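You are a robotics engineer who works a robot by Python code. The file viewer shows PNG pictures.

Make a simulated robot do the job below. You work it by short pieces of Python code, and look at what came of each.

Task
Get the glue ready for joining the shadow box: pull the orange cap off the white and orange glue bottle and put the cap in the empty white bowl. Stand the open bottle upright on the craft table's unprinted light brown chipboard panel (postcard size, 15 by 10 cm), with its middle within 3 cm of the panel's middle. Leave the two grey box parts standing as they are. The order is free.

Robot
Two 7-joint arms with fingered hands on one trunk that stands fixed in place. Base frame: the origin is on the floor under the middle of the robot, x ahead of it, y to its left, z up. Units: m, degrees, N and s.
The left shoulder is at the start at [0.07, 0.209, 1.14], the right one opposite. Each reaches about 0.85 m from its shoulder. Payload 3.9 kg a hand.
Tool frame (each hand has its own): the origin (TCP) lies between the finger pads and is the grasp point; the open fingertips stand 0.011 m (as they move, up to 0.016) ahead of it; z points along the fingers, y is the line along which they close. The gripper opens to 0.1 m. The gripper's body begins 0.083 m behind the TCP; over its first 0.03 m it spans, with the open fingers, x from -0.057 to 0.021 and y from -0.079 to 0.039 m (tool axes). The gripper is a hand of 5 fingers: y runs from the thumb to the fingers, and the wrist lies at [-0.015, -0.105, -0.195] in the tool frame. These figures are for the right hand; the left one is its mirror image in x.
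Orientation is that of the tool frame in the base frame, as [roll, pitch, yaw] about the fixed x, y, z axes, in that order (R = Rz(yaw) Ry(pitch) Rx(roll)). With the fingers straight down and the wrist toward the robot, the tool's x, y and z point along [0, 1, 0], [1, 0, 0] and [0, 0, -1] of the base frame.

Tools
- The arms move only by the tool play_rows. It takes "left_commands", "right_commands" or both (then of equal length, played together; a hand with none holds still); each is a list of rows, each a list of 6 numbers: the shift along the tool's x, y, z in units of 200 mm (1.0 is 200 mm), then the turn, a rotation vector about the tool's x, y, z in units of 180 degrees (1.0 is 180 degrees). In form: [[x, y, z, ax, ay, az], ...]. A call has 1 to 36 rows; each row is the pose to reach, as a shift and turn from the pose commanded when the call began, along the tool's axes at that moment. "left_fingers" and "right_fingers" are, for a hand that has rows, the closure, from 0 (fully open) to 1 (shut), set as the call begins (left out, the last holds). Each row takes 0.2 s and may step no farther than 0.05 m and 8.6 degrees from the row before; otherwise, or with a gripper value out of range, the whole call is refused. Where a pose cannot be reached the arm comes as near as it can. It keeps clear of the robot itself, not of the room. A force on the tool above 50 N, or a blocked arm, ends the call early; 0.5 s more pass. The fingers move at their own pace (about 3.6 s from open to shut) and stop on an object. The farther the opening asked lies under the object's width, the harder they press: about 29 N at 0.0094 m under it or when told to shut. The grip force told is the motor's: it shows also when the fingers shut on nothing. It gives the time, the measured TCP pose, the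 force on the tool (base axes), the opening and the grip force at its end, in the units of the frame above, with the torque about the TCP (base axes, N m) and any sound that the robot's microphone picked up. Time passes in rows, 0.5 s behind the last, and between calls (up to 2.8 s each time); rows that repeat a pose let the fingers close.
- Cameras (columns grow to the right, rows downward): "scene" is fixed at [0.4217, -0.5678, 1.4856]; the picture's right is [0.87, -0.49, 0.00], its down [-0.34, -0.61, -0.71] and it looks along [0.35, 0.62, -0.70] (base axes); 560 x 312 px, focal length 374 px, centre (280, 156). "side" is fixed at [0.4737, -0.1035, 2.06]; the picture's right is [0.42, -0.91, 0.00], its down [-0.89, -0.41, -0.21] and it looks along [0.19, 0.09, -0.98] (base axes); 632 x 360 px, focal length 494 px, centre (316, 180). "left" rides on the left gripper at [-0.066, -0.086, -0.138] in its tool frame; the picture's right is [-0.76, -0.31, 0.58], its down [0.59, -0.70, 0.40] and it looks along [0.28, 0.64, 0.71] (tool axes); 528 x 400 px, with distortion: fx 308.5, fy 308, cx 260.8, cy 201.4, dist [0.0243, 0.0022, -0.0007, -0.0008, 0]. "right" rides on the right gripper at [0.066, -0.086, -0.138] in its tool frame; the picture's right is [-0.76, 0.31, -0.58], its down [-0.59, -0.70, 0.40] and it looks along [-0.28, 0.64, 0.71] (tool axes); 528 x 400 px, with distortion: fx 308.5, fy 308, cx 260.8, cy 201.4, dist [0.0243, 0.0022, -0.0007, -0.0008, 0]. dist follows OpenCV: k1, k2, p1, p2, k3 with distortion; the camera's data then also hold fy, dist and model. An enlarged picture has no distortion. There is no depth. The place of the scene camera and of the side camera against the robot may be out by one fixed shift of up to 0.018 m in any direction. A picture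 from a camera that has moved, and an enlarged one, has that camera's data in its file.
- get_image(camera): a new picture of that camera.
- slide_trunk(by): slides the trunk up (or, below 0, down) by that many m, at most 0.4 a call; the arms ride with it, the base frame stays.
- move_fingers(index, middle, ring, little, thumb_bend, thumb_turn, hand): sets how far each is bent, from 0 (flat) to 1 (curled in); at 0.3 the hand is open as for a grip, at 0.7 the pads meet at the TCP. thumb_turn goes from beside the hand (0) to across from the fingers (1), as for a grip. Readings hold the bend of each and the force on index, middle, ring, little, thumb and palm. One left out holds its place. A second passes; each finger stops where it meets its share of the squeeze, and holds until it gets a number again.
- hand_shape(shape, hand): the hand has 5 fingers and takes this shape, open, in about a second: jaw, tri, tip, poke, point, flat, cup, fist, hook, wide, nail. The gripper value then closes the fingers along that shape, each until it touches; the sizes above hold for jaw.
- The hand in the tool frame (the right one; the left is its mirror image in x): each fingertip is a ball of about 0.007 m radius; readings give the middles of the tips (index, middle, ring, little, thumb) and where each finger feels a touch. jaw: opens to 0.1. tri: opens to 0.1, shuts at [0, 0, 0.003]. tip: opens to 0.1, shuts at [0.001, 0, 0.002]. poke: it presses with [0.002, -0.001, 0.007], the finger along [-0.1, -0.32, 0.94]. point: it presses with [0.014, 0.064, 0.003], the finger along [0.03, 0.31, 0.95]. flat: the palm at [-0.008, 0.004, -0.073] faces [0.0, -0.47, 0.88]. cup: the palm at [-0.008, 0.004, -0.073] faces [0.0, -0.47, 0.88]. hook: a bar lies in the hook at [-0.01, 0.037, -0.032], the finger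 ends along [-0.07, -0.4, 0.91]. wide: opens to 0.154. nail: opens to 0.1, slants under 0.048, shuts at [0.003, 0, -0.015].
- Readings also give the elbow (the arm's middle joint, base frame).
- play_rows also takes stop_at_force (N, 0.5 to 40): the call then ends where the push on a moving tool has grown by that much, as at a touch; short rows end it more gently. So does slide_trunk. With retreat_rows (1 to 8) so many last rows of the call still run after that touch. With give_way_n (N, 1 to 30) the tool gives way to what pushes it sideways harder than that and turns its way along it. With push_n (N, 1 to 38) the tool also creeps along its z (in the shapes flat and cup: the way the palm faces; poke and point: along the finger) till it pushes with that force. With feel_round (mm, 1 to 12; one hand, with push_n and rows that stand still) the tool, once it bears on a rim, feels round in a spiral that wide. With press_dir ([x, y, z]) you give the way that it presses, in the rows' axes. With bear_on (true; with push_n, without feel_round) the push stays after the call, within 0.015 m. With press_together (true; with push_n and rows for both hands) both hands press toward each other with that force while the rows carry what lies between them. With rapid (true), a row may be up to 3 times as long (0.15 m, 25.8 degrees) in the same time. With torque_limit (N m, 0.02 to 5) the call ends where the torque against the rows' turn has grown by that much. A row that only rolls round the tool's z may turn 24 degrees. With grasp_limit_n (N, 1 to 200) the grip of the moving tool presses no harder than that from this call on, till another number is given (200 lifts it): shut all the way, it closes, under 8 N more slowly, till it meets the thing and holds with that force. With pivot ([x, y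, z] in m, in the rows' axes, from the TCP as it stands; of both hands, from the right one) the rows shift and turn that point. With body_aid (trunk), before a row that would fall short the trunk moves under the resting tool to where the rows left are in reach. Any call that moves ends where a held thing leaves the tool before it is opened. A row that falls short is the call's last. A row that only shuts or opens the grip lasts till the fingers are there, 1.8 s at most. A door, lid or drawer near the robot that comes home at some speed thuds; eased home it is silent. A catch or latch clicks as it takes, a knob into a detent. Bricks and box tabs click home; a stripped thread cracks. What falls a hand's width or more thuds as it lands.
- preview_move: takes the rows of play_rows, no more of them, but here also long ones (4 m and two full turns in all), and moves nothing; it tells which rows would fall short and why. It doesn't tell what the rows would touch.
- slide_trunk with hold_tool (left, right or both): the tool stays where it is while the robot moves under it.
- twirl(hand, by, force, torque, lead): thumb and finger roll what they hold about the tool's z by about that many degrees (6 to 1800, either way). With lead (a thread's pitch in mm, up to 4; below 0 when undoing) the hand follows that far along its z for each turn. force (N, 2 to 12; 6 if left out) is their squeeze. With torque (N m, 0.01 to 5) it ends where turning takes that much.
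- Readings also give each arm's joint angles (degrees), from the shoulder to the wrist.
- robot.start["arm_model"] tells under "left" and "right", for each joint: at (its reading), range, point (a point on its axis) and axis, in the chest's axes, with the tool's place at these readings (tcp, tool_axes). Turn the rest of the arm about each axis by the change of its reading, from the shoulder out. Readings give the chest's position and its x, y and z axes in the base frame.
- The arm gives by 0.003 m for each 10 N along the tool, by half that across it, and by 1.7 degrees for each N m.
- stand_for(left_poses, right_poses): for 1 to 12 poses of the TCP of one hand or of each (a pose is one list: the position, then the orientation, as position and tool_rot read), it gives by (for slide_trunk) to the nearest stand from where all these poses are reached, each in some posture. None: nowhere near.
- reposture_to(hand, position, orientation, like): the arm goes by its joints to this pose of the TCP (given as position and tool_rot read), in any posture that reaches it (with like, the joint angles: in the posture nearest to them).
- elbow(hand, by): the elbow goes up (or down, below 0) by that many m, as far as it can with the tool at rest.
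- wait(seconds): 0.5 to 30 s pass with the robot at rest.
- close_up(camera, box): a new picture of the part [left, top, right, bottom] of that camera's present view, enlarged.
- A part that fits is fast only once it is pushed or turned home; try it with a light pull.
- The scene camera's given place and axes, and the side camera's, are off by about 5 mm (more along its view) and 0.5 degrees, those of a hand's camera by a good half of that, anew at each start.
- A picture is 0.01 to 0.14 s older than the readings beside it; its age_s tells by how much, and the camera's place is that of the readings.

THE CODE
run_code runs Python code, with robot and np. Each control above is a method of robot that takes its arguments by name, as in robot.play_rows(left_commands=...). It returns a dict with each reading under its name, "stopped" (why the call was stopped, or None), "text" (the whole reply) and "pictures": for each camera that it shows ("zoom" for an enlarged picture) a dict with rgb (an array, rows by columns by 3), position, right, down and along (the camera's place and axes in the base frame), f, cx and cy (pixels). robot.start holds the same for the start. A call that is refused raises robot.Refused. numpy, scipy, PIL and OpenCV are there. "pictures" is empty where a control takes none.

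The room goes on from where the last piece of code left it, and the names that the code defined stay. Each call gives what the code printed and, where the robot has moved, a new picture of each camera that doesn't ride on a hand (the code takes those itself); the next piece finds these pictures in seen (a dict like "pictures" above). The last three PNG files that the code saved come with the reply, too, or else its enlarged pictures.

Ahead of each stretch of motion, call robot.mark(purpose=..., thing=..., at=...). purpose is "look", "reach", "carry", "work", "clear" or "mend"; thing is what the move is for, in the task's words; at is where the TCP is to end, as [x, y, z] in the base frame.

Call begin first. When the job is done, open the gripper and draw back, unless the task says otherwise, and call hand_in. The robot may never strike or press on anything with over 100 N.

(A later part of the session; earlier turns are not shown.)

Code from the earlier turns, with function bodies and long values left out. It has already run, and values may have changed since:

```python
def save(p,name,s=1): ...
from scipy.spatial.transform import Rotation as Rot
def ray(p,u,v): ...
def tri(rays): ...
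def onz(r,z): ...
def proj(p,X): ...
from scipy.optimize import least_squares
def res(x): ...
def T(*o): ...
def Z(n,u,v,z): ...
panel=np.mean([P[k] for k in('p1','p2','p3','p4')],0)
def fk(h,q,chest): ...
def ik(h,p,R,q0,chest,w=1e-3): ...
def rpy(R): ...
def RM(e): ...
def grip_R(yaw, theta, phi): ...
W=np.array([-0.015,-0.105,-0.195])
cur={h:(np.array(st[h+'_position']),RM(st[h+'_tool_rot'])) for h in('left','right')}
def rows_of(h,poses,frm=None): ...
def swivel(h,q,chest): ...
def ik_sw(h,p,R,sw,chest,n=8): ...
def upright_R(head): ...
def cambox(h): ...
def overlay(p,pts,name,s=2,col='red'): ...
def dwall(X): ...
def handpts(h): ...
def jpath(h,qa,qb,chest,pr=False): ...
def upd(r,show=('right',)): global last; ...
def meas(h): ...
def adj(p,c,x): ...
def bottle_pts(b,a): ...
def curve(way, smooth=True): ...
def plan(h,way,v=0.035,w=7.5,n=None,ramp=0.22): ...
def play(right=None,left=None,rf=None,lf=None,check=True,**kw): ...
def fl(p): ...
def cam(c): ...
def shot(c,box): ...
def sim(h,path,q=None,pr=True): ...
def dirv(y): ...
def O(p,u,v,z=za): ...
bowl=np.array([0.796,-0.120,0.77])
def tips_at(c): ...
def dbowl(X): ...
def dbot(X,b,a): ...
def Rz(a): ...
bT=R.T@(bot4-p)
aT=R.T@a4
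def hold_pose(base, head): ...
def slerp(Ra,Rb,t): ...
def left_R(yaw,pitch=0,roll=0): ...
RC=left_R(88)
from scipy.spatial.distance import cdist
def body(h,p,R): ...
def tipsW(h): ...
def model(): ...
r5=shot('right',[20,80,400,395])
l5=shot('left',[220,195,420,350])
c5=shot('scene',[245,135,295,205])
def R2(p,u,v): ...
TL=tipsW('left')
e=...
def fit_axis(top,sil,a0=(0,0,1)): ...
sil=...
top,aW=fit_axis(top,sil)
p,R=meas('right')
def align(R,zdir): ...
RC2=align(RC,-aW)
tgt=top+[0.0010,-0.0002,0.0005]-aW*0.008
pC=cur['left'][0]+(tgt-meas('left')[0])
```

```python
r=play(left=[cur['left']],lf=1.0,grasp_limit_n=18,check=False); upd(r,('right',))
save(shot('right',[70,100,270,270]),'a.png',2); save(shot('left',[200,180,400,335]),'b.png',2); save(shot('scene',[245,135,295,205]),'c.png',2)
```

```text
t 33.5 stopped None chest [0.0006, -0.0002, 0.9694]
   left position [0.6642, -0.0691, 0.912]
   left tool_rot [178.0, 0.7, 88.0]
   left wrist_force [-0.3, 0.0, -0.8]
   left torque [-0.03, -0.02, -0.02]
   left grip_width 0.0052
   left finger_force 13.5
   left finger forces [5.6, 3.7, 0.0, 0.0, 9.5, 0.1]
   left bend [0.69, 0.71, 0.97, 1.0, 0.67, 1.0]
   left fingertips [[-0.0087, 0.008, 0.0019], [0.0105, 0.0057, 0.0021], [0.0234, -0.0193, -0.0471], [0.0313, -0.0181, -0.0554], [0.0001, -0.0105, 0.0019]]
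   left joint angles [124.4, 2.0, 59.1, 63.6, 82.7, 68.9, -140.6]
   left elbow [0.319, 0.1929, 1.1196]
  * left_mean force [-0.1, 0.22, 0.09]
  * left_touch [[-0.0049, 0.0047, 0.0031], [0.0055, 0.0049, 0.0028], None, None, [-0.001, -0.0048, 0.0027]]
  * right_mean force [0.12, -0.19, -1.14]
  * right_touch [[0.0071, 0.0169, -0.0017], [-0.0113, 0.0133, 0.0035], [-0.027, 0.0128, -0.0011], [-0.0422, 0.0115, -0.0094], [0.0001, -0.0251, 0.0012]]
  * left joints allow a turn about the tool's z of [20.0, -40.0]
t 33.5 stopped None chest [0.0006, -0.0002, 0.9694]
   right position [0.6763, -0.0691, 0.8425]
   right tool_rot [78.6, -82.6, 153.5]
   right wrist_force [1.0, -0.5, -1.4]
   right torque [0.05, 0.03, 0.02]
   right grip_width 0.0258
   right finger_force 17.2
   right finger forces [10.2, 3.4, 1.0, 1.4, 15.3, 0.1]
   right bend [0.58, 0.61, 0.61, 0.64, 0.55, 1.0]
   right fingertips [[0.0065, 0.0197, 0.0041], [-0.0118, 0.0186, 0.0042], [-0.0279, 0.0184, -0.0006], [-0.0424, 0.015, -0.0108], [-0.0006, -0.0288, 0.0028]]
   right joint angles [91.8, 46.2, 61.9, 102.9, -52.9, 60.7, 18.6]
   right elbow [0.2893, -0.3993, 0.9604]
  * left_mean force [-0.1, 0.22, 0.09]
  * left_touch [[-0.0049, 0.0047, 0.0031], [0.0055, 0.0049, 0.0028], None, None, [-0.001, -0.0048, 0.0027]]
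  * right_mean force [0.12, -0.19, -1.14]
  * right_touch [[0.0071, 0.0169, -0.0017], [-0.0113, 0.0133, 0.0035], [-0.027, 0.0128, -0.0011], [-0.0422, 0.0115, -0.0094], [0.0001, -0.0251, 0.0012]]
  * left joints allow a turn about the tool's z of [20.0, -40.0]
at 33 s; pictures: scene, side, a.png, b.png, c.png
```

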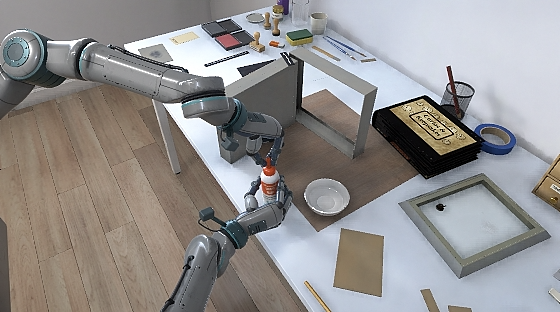

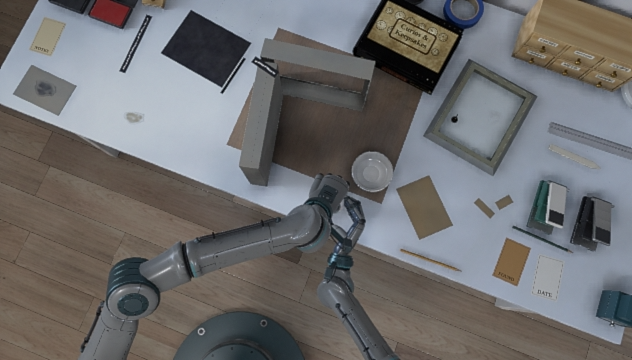

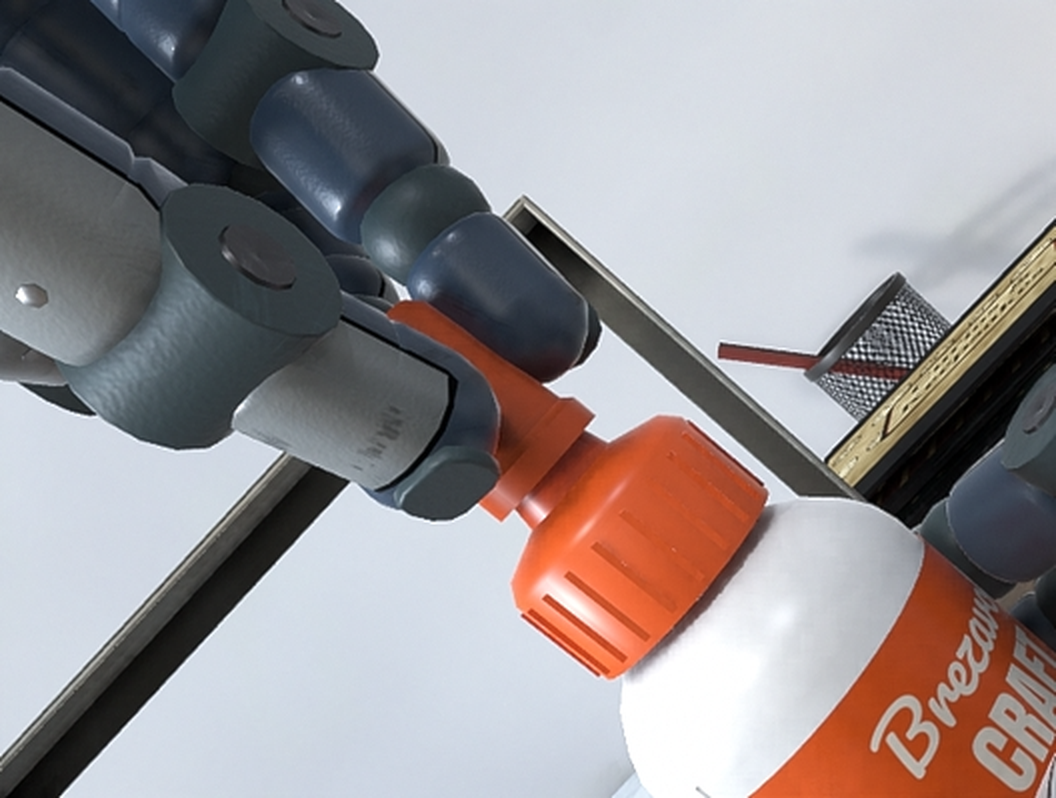

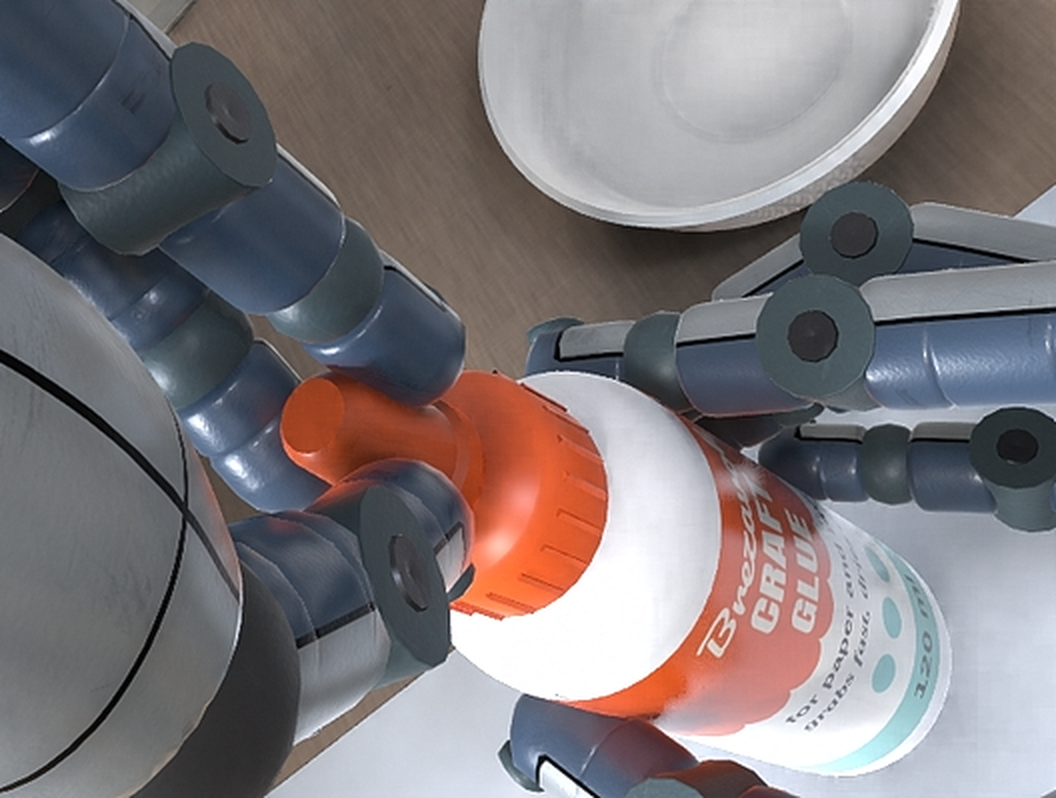

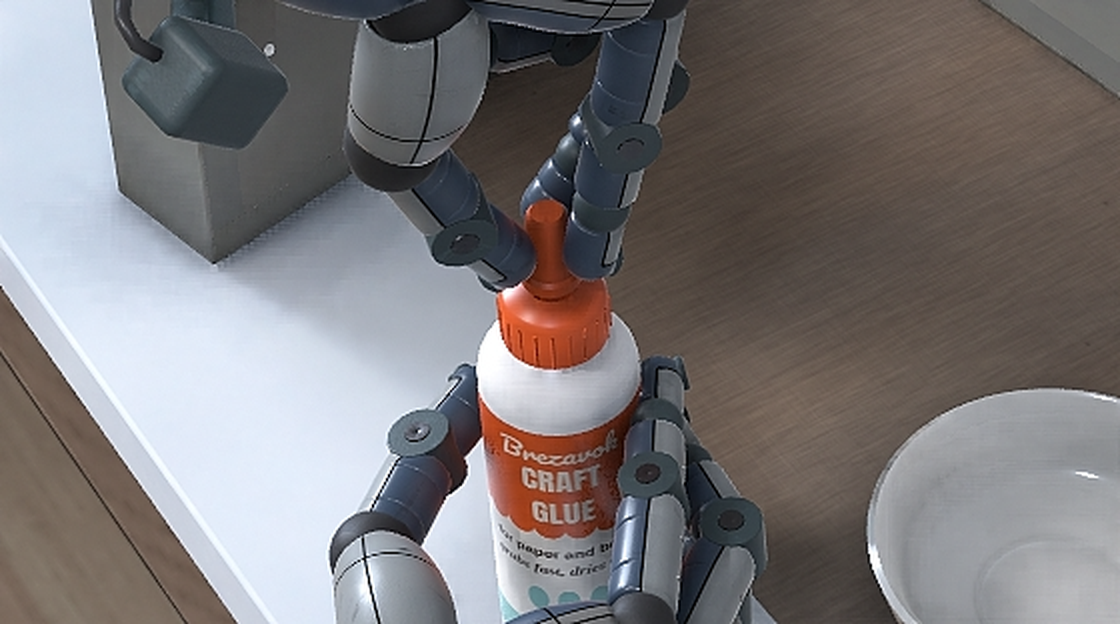

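```python
pC,RC2=cur['left']
robot.mark(purpose='work',thing='orange cap',at=fl(pC+aW*0.016))
pl_=[(pC+aW*d,RC2) for d in(0.001,0.0025,0.004,0.006,0.008,0.010,0.013,0.016)]
r=play(left=pl_,right=[cur['right']]*len(pl_),rf=0.85,stop_at_force=25)
save(shot('right',[60,90,270,270]),'a.png',2); save(shot('left',[200,180,400,335]),'b.png',2); save(shot('scene',[245,135,295,205]),'c.png',2)
```

```text
t 35.5 stopped None chest [0.0006, -0.0002, 0.9694]
   right position [0.6762, -0.0693, 0.8428]
   right tool_rot [79.7, -82.7, 152.3]
   right wrist_force [0.1, -0.2, -1.1]
   right torque [-0.02, 0.0, -0.02]
   right grip_width 0.024
   right finger_force 23.9
   right finger forces [12.9, 5.3, 1.9, 2.0, 21.5, 0.0]
   right bend [0.59, 0.61, 0.62, 0.64, 0.55, 1.0]
   right fingertips [[0.0059, 0.0191, 0.0039], [-0.0118, 0.0186, 0.0042], [-0.0282, 0.0183, -0.0001], [-0.043, 0.015, -0.0111], [-0.0006, -0.0288, 0.0028]]
   right joint angles [91.8, 46.2, 61.9, 103.0, -53.0, 60.7, 18.6]
   right elbow [0.2924, -0.4015, 0.9639]
   left position [0.6635, -0.0686, 0.9275]
   left tool_rot [178.1, 0.8, 88.1]
   left wrist_force [0.6, -0.1, 0.1]
   left torque [0.01, 0.02, 0.01]
   left grip_width 0.0076
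   left finger_force 13.1
   left finger forces [6.8, 5.4, 0.1, 0.1, 9.8, 0.0]
   left bend [0.7, 0.71, 1.0, 1.0, 0.68, 1.0]
   left fingertips [[-0.0087, 0.008, 0.0019], [0.0086, 0.0064, 0.0029], [0.0227, -0.0187, -0.055], [0.0315, -0.0166, -0.0641], [0.0001, -0.0105, 0.0019]]
   left joint angles [125.5, 1.9, 59.7, 62.5, 83.5, 70.6, -142.6]
   left elbow [0.315, 0.1946, 1.126]
  * left_touch [[-0.0065, 0.0049, 0.0021], [0.0051, 0.0042, 0.0025], None, None, [-0.0006, -0.0053, 0.0032]]
  * right_touch [[0.0069, 0.0155, -0.0006], [-0.0108, 0.0122, 0.0032], [-0.0276, 0.0131, -0.0011], [-0.0429, 0.0111, -0.0085], [0.0003, -0.0246, 0.0023]]
  * left joints allow a turn about the tool's z of [20.0, -40.0]
  * right joints allow a turn about the tool's z of [70.0, -320.0]
  * heard pop
at 35 s; pictures: scene, side, a.png, b.png, c.png
```

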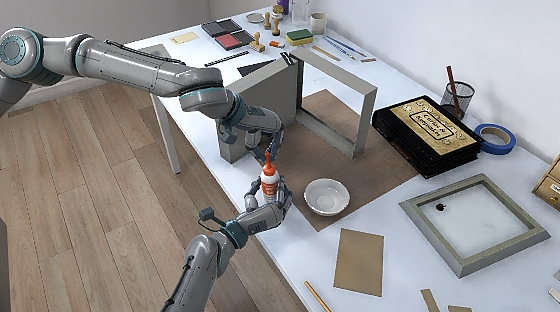

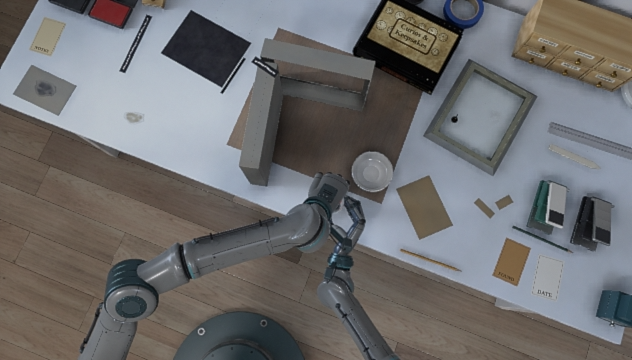

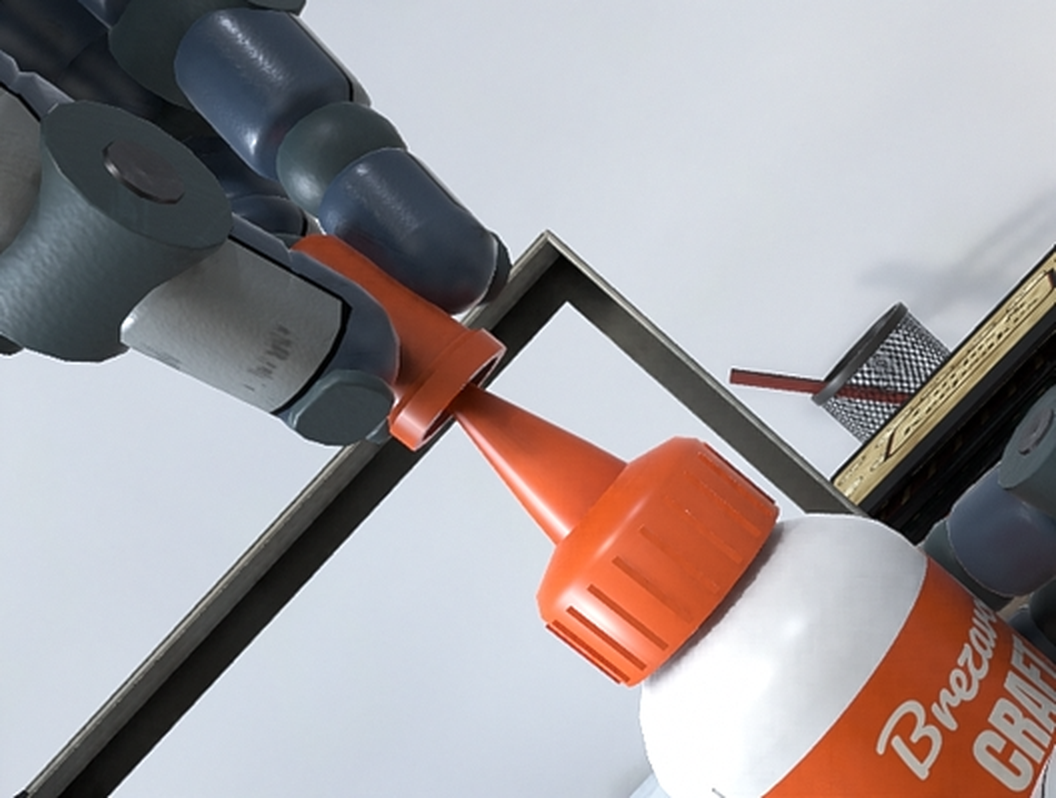

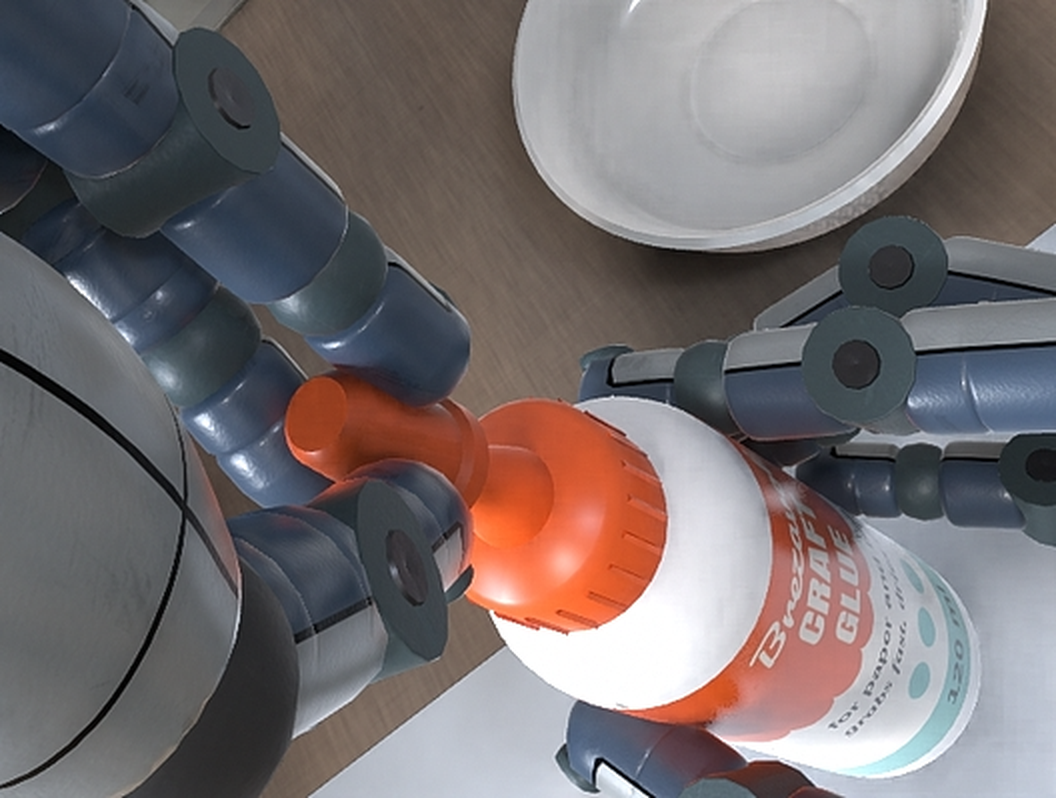

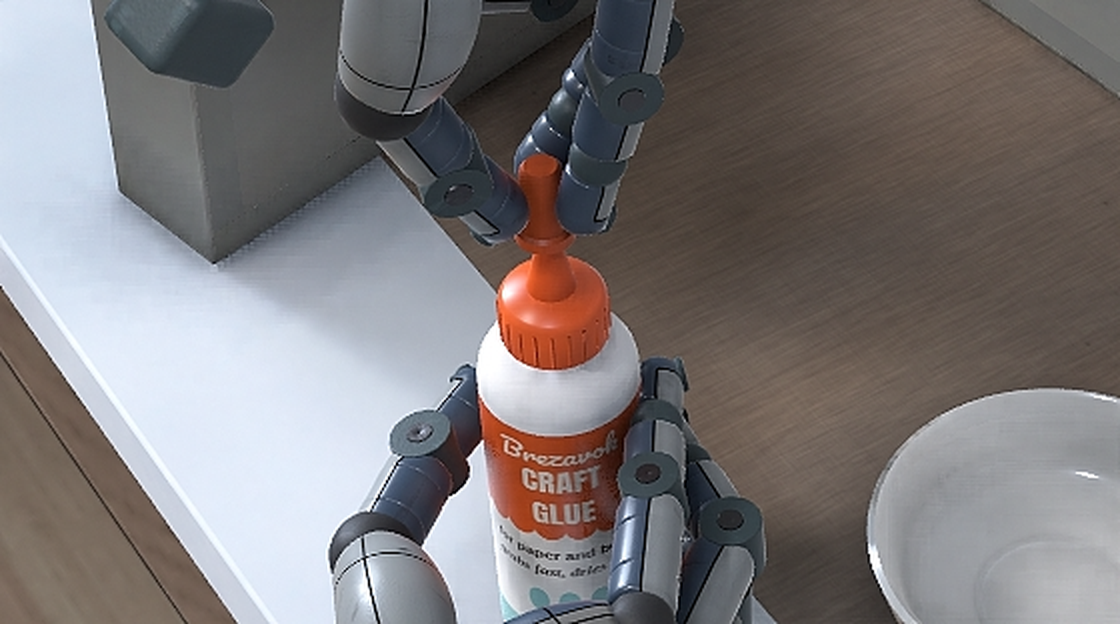

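```python
r6=shot('right',[60,90,270,270]); l6=shot('left',[200,180,400,335]); c6=shot('scene',[245,135,295,205])
p,R=meas('left')
X,e=tri([R2(r6,143,172),R2(l6,405,566),R2(c6,456,197)]); print('thumb IP pin',R.T@(X-p),e)
LH=np.array([[0,-0.0105,0.002,.0075],[0,-0.026,-0.012,.012],[0,-0.042,-0.040,.011],[0,-0.04,-0.06,.016],[0,-0.035,-0.08,.016],
 [0,-0.02,0.003,.0075],[0,-0.034,-0.012,.012],[0,-0.047,-0.040,.011],
 [-0.0087,0.008,0.002,.008],[0.009,0.007,0.003,.008],[-0.0087,0.019,0.004,.008],[0.009,0.019,0.004,.008],
 [0.028,0.018,-0.021,.011],[0.026,-0.008,-0.028,.008],[0.045,0.012,-0.034,.011],[0.038,-0.01,-0.042,.008],[0.048,0.025,-0.072,.011],[0.047,-0.01,-0.09,.013],[0.04,-0.04,-0.11,.015]])
overlay(shot('scene',[215,85,315,185]),LH[:,:3]@R.T+p,'a.png')
rr=np.linspace(0,0.056,57); prof=np.c_[rr,np.interp(rr,[0,0.021,0.040,0.052,0.056],[0.7445,0.7445,0.755,0.7715,0.7715])]
def clr(p,R):
    X=LH[:,:3]@R.T+p; Q=np.c_[np.linalg.norm(X[:,:2]-bowl[:2],axis=1),X[:,2]]
    d=cdist(Q,prof).min(1)-LH[:,3]; return round(d.min(),4),int(d.argmin())
for pitch in(26,28):
  for roll in(-15,-25,-35,-45):
    for z in(0.766,0.772):
        RB=left_R(63,pitch,roll); pB=np.array([0.790,-0.115,z])
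        print(pitch,roll,z,clr(pB,RB),round(np.linalg.norm(pB+RB@(W*[-1,1,1])-[0.0706,0.2085,0.9694]),4))
```

```text
thumb IP pin [-0.0066 -0.0241 -0.0156] [0.0005, 0.0014, 0.0014]
26 -15 0.766 (np.float64(-0.0098), 6) 0.6148
26 -15 0.772 (np.float64(-0.0063), 6) 0.6141
26 -25 0.766 (np.float64(-0.0087), 6) 0.6148
26 -25 0.772 (np.float64(-0.0051), 6) 0.6142
26 -35 0.766 (np.float64(-0.0072), 6) 0.6149
26 -35 0.772 (np.float64(-0.0037), 6) 0.6142
26 -45 0.766 (np.float64(-0.0053), 6) 0.6149
26 -45 0.772 (np.float64(-0.0026), 14) 0.6142
28 -15 0.766 (np.float64(-0.0103), 6) 0.6113
28 -15 0.772 (np.float64(-0.0069), 6) 0.6105
28 -25 0.766 (np.float64(-0.0094), 6) 0.6113
28 -25 0.772 (np.float64(-0.0058), 6) 0.6105
28 -35 0.766 (np.float64(-0.0079), 6) 0.6113
28 -35 0.772 (np.float64(-0.0044), 6) 0.6105
28 -45 0.766 (np.float64(-0.006), 6) 0.6113
28 -45 0.772 (np.float64(-0.0031), 14) 0.6106
at 35 s; pictures: a.png
```

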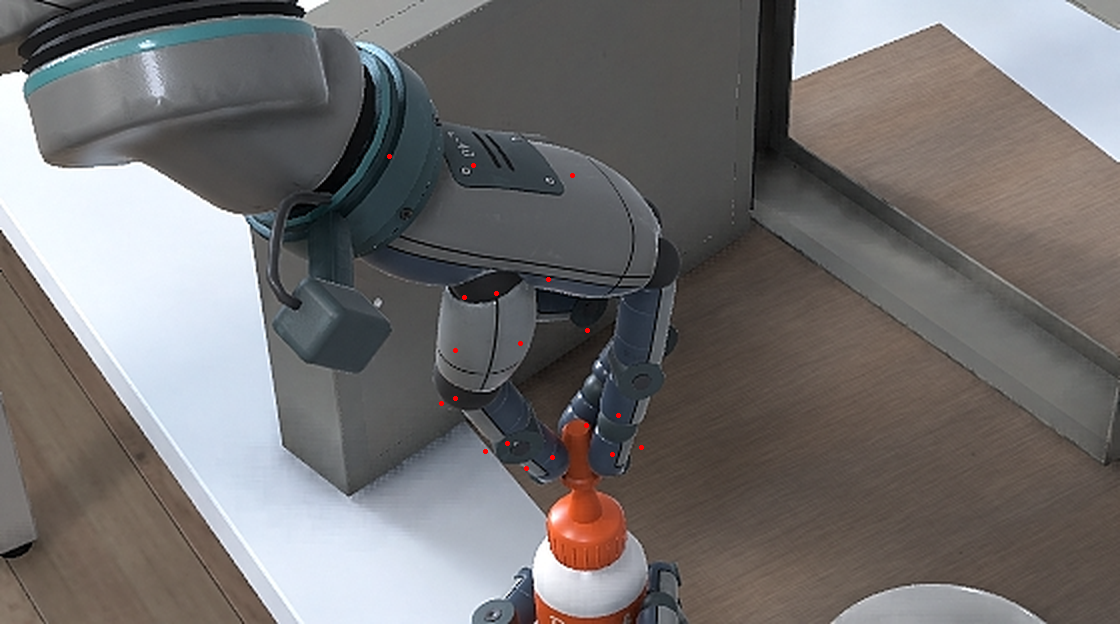

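```python
LH[1]=[0,-0.0235,-0.015,.0105]; LH[2]=[0,-0.040,-0.042,.0098]; LH[6]=[0,-0.031,-0.015,.0105]; LH[7]=[0,-0.045,-0.042,.0098]
best=[]
for pitch in(24,26,28):
 for roll in(-30,-40,-50):
  for ox in(-0.008,-0.004,0,0.003):
   for oy in(0.004,0,-0.004,-0.008):
    RB=left_R(64,pitch,roll); pB=np.array([0.796+ox,-0.12+oy,0.772])
    d=np.linalg.norm(pB+RB@(W*[-1,1,1])-[0.0706,0.2085,0.9694])
    if d<0.619: best.append((clr(pB,RB),pitch,roll,ox,oy,round(d,4)))
best.sort(reverse=True); print(*best[:6],sep='\n')
_,pitch,roll,ox,oy,_=best[0]; RB=left_R(64,pitch,roll); pB=np.array([0.796+ox,-0.12+oy,0.772])
bT=np.array([-0.0844,-0.0152,-0.0064]); aT=np.array([0.995,0.098,0.012]); aT/=np.linalg.norm(aT)
baseP=np.array([panel[0],panel[1],0.7415]); pP,RP=hold_pose(baseP+[0,0,0.014],42)
pm,Rm=hold_pose([0.675,-0.21,0.768],47)
pL0,RL0=cur['left']
pathR=[cur['right']]*3+plan('right',[(pm,Rm),(pP+[-0.012,0.012,0.01],RP),(pP,RP)],v=0.028,ramp=0.3)
upL=[(pL0+aW*d,RL0) for d in(0.006,0.014,0.021,0.025)]
sv=cur['left']; cur['left']=upL[-1]
pathL=upL+plan('left',[(upL[-1][0]+[0.04,-0.005,0.005],slerp(RL0,RB,0.35)),(pB+[-0.022,0.012,0.10],RB),(pB+[0,0,0.012],RB)],n=len(pathR)-4+2,ramp=0.3); cur['left']=sv
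pathR+= [pathR[-1]]*2
print(len(pathR),max(np.linalg.norm(a[0]-b[0]) for a,b in zip(pathL[1:],pathL)))
def rbody(p,R): return np.vstack([body('right',p,R),bottle_pts(p+R@bT,R@aT)])
print([round(float(cdist(np.vstack([LH[:,:3],cambox('left')])@a[1].T+a[0],rbody(*b)).min()),3) for a,b in zip(pathL,pathR)])
print([round(float(dbowl(rbody(*b)).min()),3) for b in pathR])
sim('left',pathL); sim('right',pathR)
print(robot.preview_move(right_commands=rows_of('right',pathR+[hold_pose(baseP,42)]),left_commands=rows_of('left',pathL+[(pB,RB)]))['text'])
```

```text
((np.float64(0.0045), 14), 28, -30, 0.003, 0.004, np.float64(0.6187))
((np.float64(0.0044), 14), 28, -30, 0, 0.004, np.float64(0.6159))
((np.float64(0.0039), 14), 28, -30, 0, 0, np.float64(0.6174))
((np.float64(0.0039), 14), 28, -30, 0, -0.004, np.float64(0.619))
((np.float64(0.0031), 6), 26, -30, -0.004, -0.004, np.float64(0.6189))
((np.float64(0.0028), 6), 26, -30, -0.004, 0, np.float64(0.6174))
19 0.022362938195793092
[0.013, 0.02, 0.027, 0.031, 0.031, 0.038, 0.055, 0.073, 0.089, 0.098, 0.102, 0.104, 0.106, 0.112, 0.115, 0.12, 0.122, 0.121, 0.121]
[0.023, 0.023, 0.023, 0.023, 0.024, 0.025, 0.03, 0.042, 0.056, 0.061, 0.066, 0.068, 0.068, 0.065, 0.066, 0.068, 0.069, 0.069, 0.069]
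   [ 0.6624 -0.0683  0.948 ] [ 127    1   60   61   84   73 -145] 47 0.0 wall 0.133
   [ 0.6732 -0.0697  0.9533] [ 126    2   61   60   84   70 -144] 49 0.0 wall 0.136
   [ 0.7175 -0.0801  0.9371] [ 120    5   63   59   80   55 -133] 54 0.0 wall 0.131
   [ 0.76   -0.0972  0.8883] [ 110    4   62   55   72   38 -117] 58 0.0 wall 0.12
   [ 0.7878 -0.1099  0.829 ] [ 100   -1   62   44   68   27 -110] 60 0.0 wall 0.134
   [ 0.798  -0.1154  0.7881] [  93   -6   63   33   71   24 -115] 63 0.0 wall 0.142
   [ 0.799 -0.116  0.784] [  92   -7   63   32   71   24 -117] 64 0.0 wall 0.143
   [ 0.6747 -0.0687  0.8417] [ 92  46  62 103 -53  61  19] 73 0.0 wall 0.14
   [ 0.6768 -0.1016  0.8445] [ 93  50  61 104 -53  58  21] 73 0.0 wall 0.171
   [ 0.6841 -0.1741  0.8502] [ 94  59  60 103 -55  51  27] 73 0.0 wall 0.241
   [ 0.7208 -0.2385  0.8524] [ 94  60  61  94 -57  44  36] 72 0.0 wall 0.304
   [ 0.7717 -0.2784  0.848 ] [ 92  53  62  78 -60  39  46] 69 0.0 wall 0.352
   [ 0.782  -0.2882  0.8411] [ 90  51  63  73 -64  38  51] 68 0.0 wall 0.364
   [ 0.782  -0.2882  0.8411] [ 90  51  63  73 -64  38  51] 68 0.0 wall 0.364
every row is in reach
left fingertips at the last pose, as now bent (base frame): [[0.806, -0.125, 0.777], [0.807, -0.109, 0.769], [0.767, -0.072, 0.803], [0.767, -0.061, 0.807], [0.79, -0.117, 0.768]]
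right fingertips at the last pose, as now bent (base frame): [[0.797, -0.301, 0.837], [0.798, -0.301, 0.82], [0.796, -0.305, 0.803], [0.787, -0.311, 0.788], [0.765, -0.266, 0.826]]
at 35 s; pictures: scene, side
```

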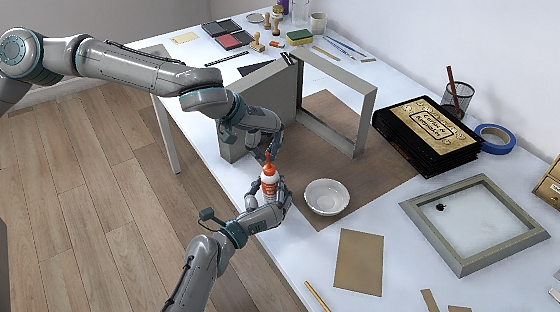

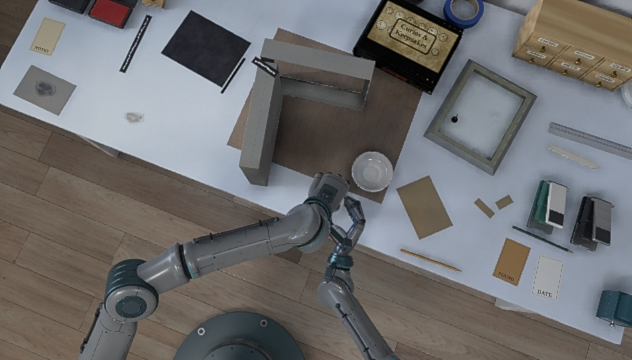

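```python
pB=np.array([0.796,-0.116,0.772])
sv=cur['left']; cur['left']=upL[-1]
pathL=upL+plan('left',[(upL[-1][0]+[0.04,-0.005,0.005],slerp(RL0,RB,0.35)),(pB+[-0.018,0.010,0.10],RB),(pB+[0,0,0.005],RB)],n=len(pathR)-4,ramp=0.3); cur['left']=sv
robot.mark(purpose='carry',thing='orange cap',at=fl(pB))
r=play(right=pathR,left=pathL)
c7=shot('scene',[290,165,360,225]); save(c7,'a.png',2)
save(shot('left',[150,130,420,335]),'b.png',2)
overlay(cam('right'),model(),'c.png')
```

```text
t 39.6 stopped None chest [0.0007, -0.0003, 0.9696]
   right position [0.7823, -0.289, 0.8427]
   right tool_rot [81.8, -84.2, 140.4]
   right wrist_force [-0.3, 0.0, -1.1]
   right torque [0.02, -0.03, -0.01]
   right grip_width 0.024
   right finger_force 23.8
   right finger forces [12.9, 5.3, 1.9, 1.8, 21.5, 0.1]
   right bend [0.59, 0.61, 0.62, 0.63, 0.55, 1.0]
   right fingertips [[0.0059, 0.0191, 0.0039], [-0.0118, 0.0186, 0.0042], [-0.0282, 0.0183, -0.0001], [-0.0427, 0.0163, -0.0118], [-0.0006, -0.0288, 0.0028]]
   right joint angles [90.8, 51.2, 61.9, 72.7, -64.5, 38.3, 52.7]
   right elbow [0.2713, -0.4169, 0.9592]
   left position [0.7976, -0.116, 0.778]
   left tool_rot [158.0, 24.4, 82.0]
   left wrist_force [-0.5, -0.7, -0.1]
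   left torque [-0.04, 0.02, -0.02]
   left grip_width 0.0032
   left finger_force 12.7
   left finger forces [13.1, 8.6, 0.0, 0.0, 11.6, 0.1]
   left bend [0.7, 0.71, 1.0, 1.0, 0.68, 1.0]
   left fingertips [[-0.0082, 0.0061, 0.0025], [0.0086, 0.0064, 0.0029], [0.0227, -0.0187, -0.055], [0.0315, -0.0166, -0.0641], [0.0012, -0.0107, 0.0034]]
   left joint angles [92.3, -6.6, 60.5, 33.0, 71.2, 22.2, -112.7]
   left elbow [0.3539, 0.1479, 0.9689]
  * left_touch [[-0.0048, 0.0039, 0.0029], [0.0053, 0.0042, 0.0044], None, None, [-0.0006, -0.0064, 0.0027]]
  * right_touch [[0.0077, 0.0167, -0.0011], [-0.0112, 0.0131, 0.0027], [-0.0273, 0.0131, -0.0015], [-0.0433, 0.0109, -0.0093], [-0.0004, -0.0245, 0.002]]
  * left joints allow a turn about the tool's z of [10.0, -20.0]
  * right joints allow a turn about the tool's z of [110.0, -60.0]
at 40 s; pictures: scene, side, a.png, b.png, c.png
```

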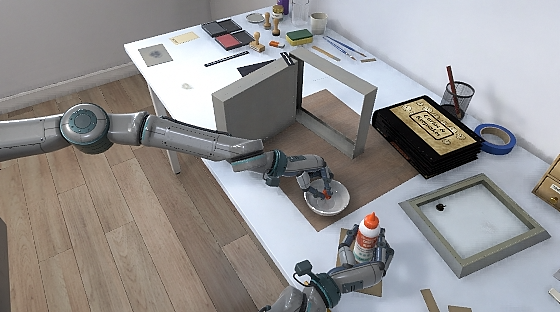

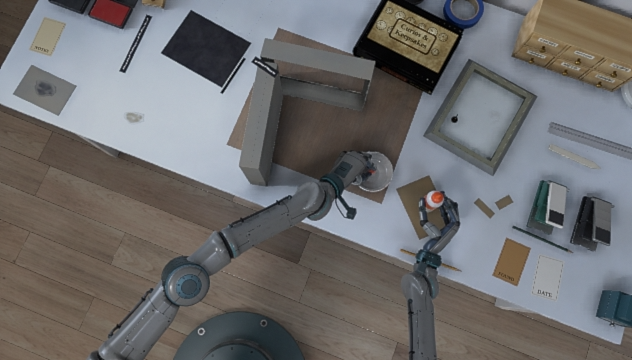

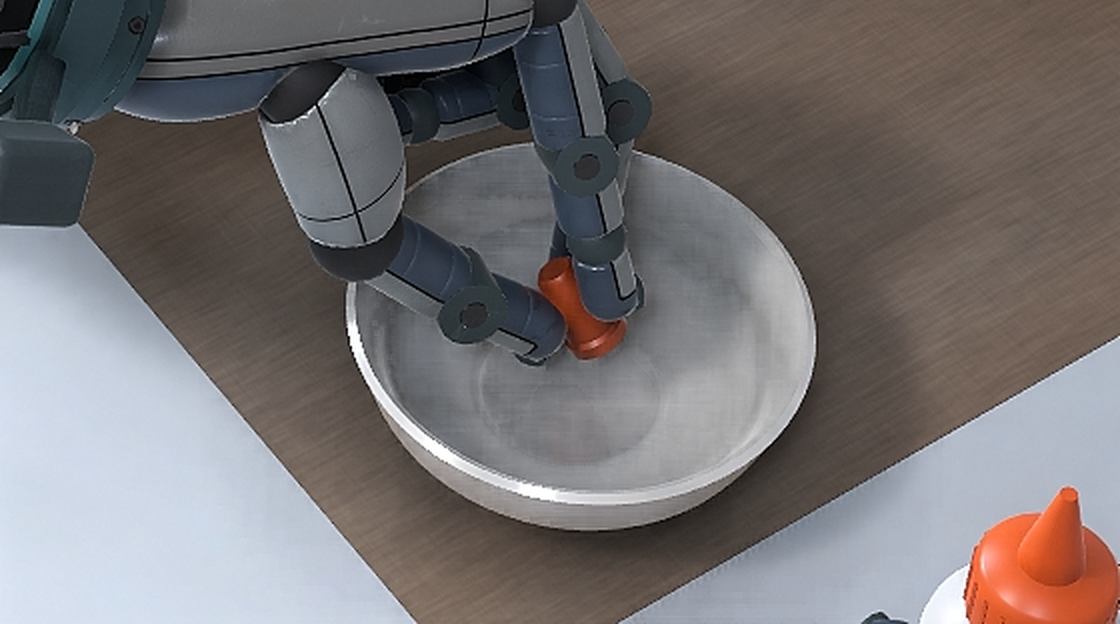

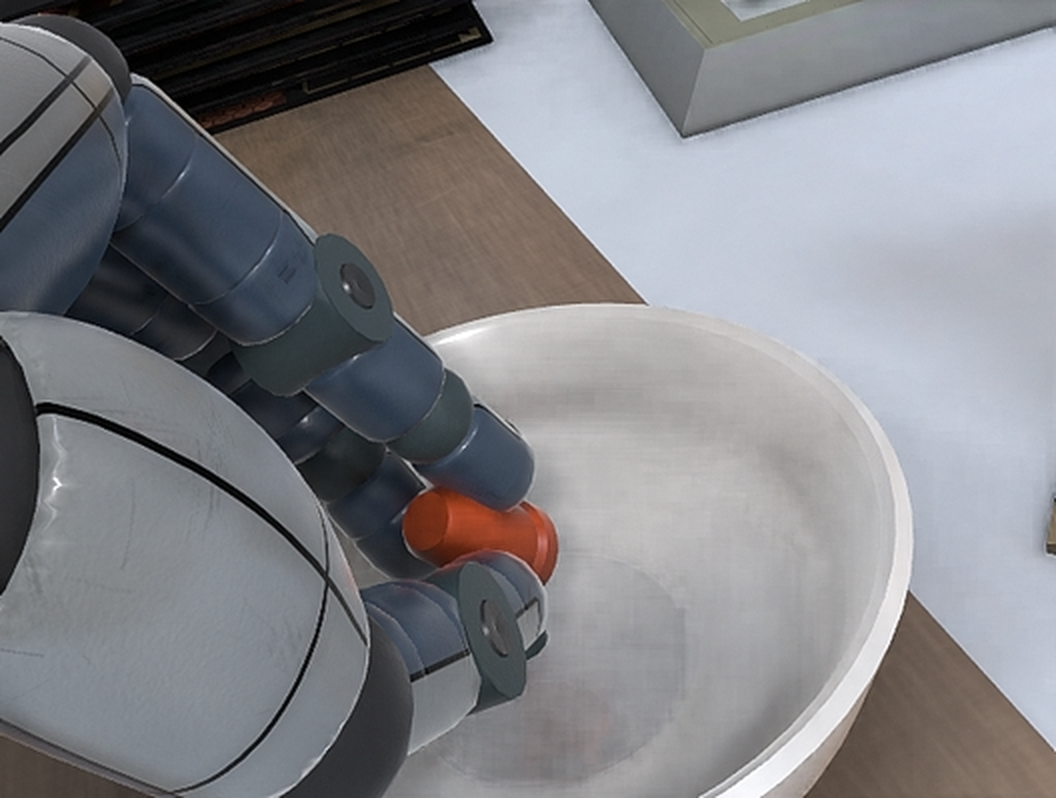

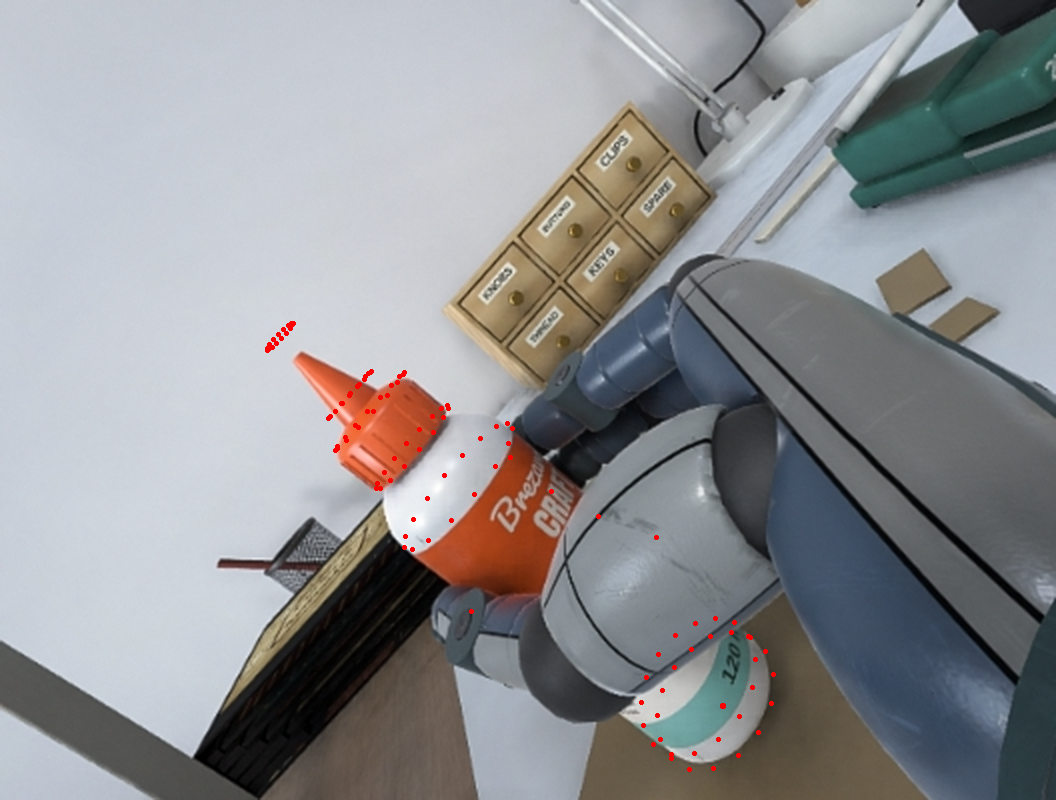

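```python
c8=shot('scene',[325,205,400,300]); s8=shot('side',[392,170,462,245]); r8=shot('right',[20,80,400,395])
save(c8,'a.png',2); save(s8,'b.png',2); save(r8,'c.png',2)
```

```text
at 40 s; pictures: a.png, b.png, c.png
```

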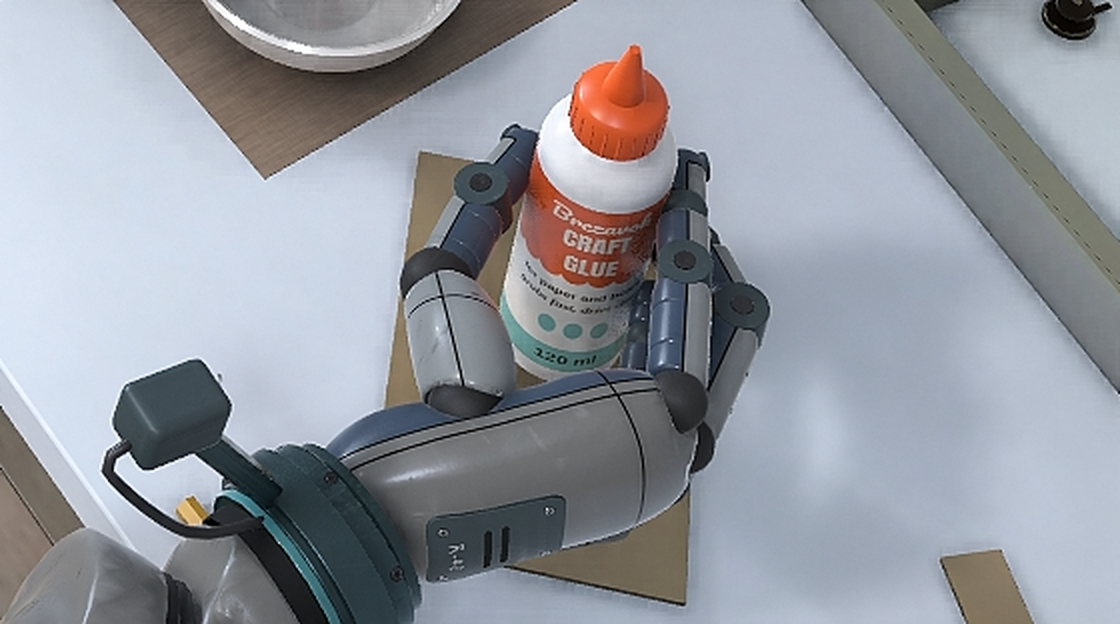

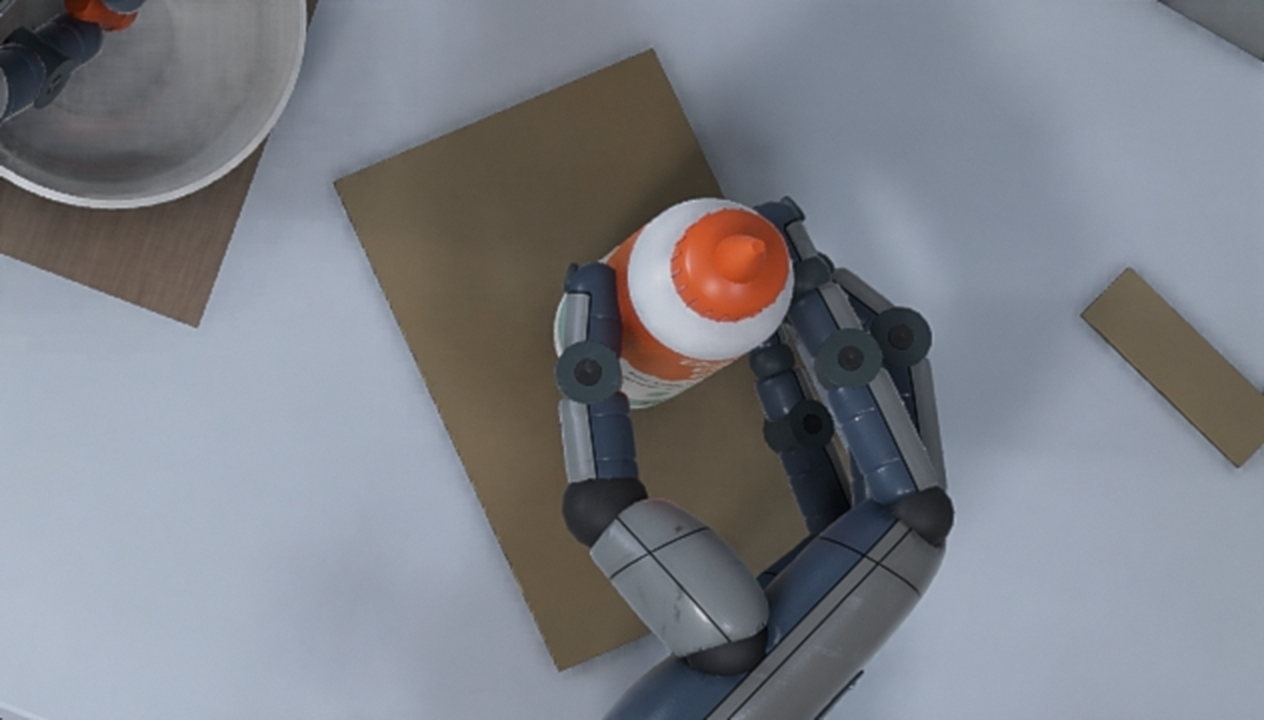

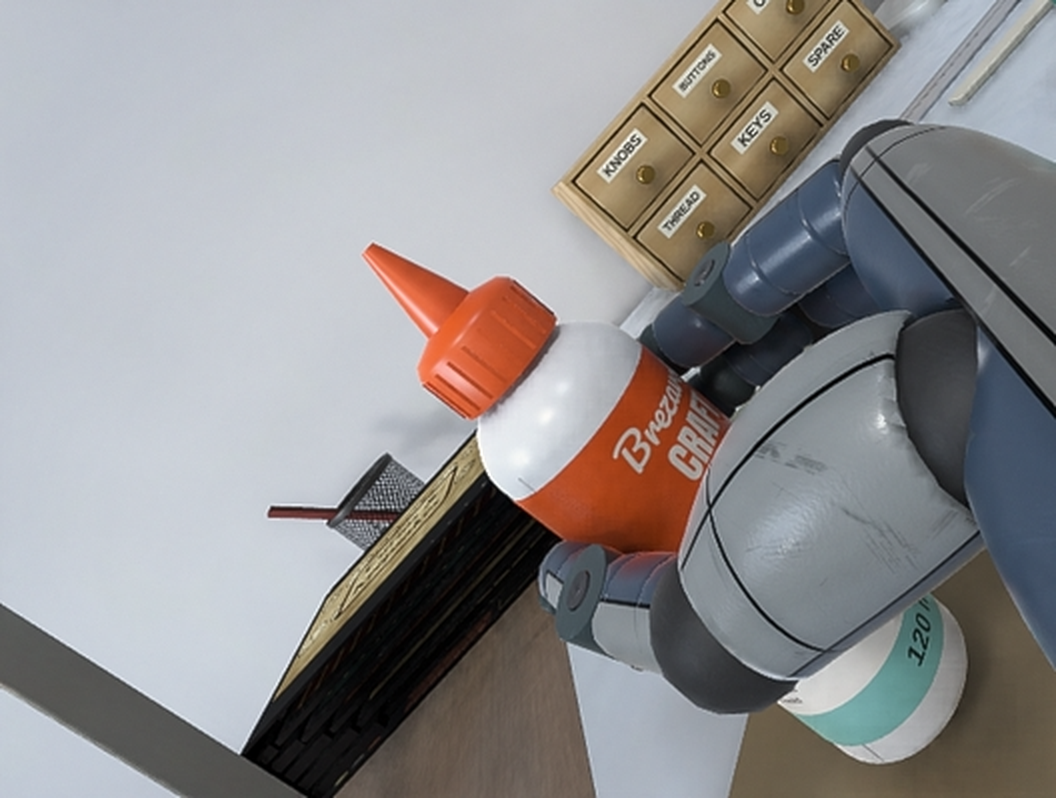

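```python
l8=cam('left'); overlay(l8,model(),'a.png'); save(shot('side',[325,140,400,200]),'b.png',2)
```

```text
at 40 s; pictures: a.png, b.png
```

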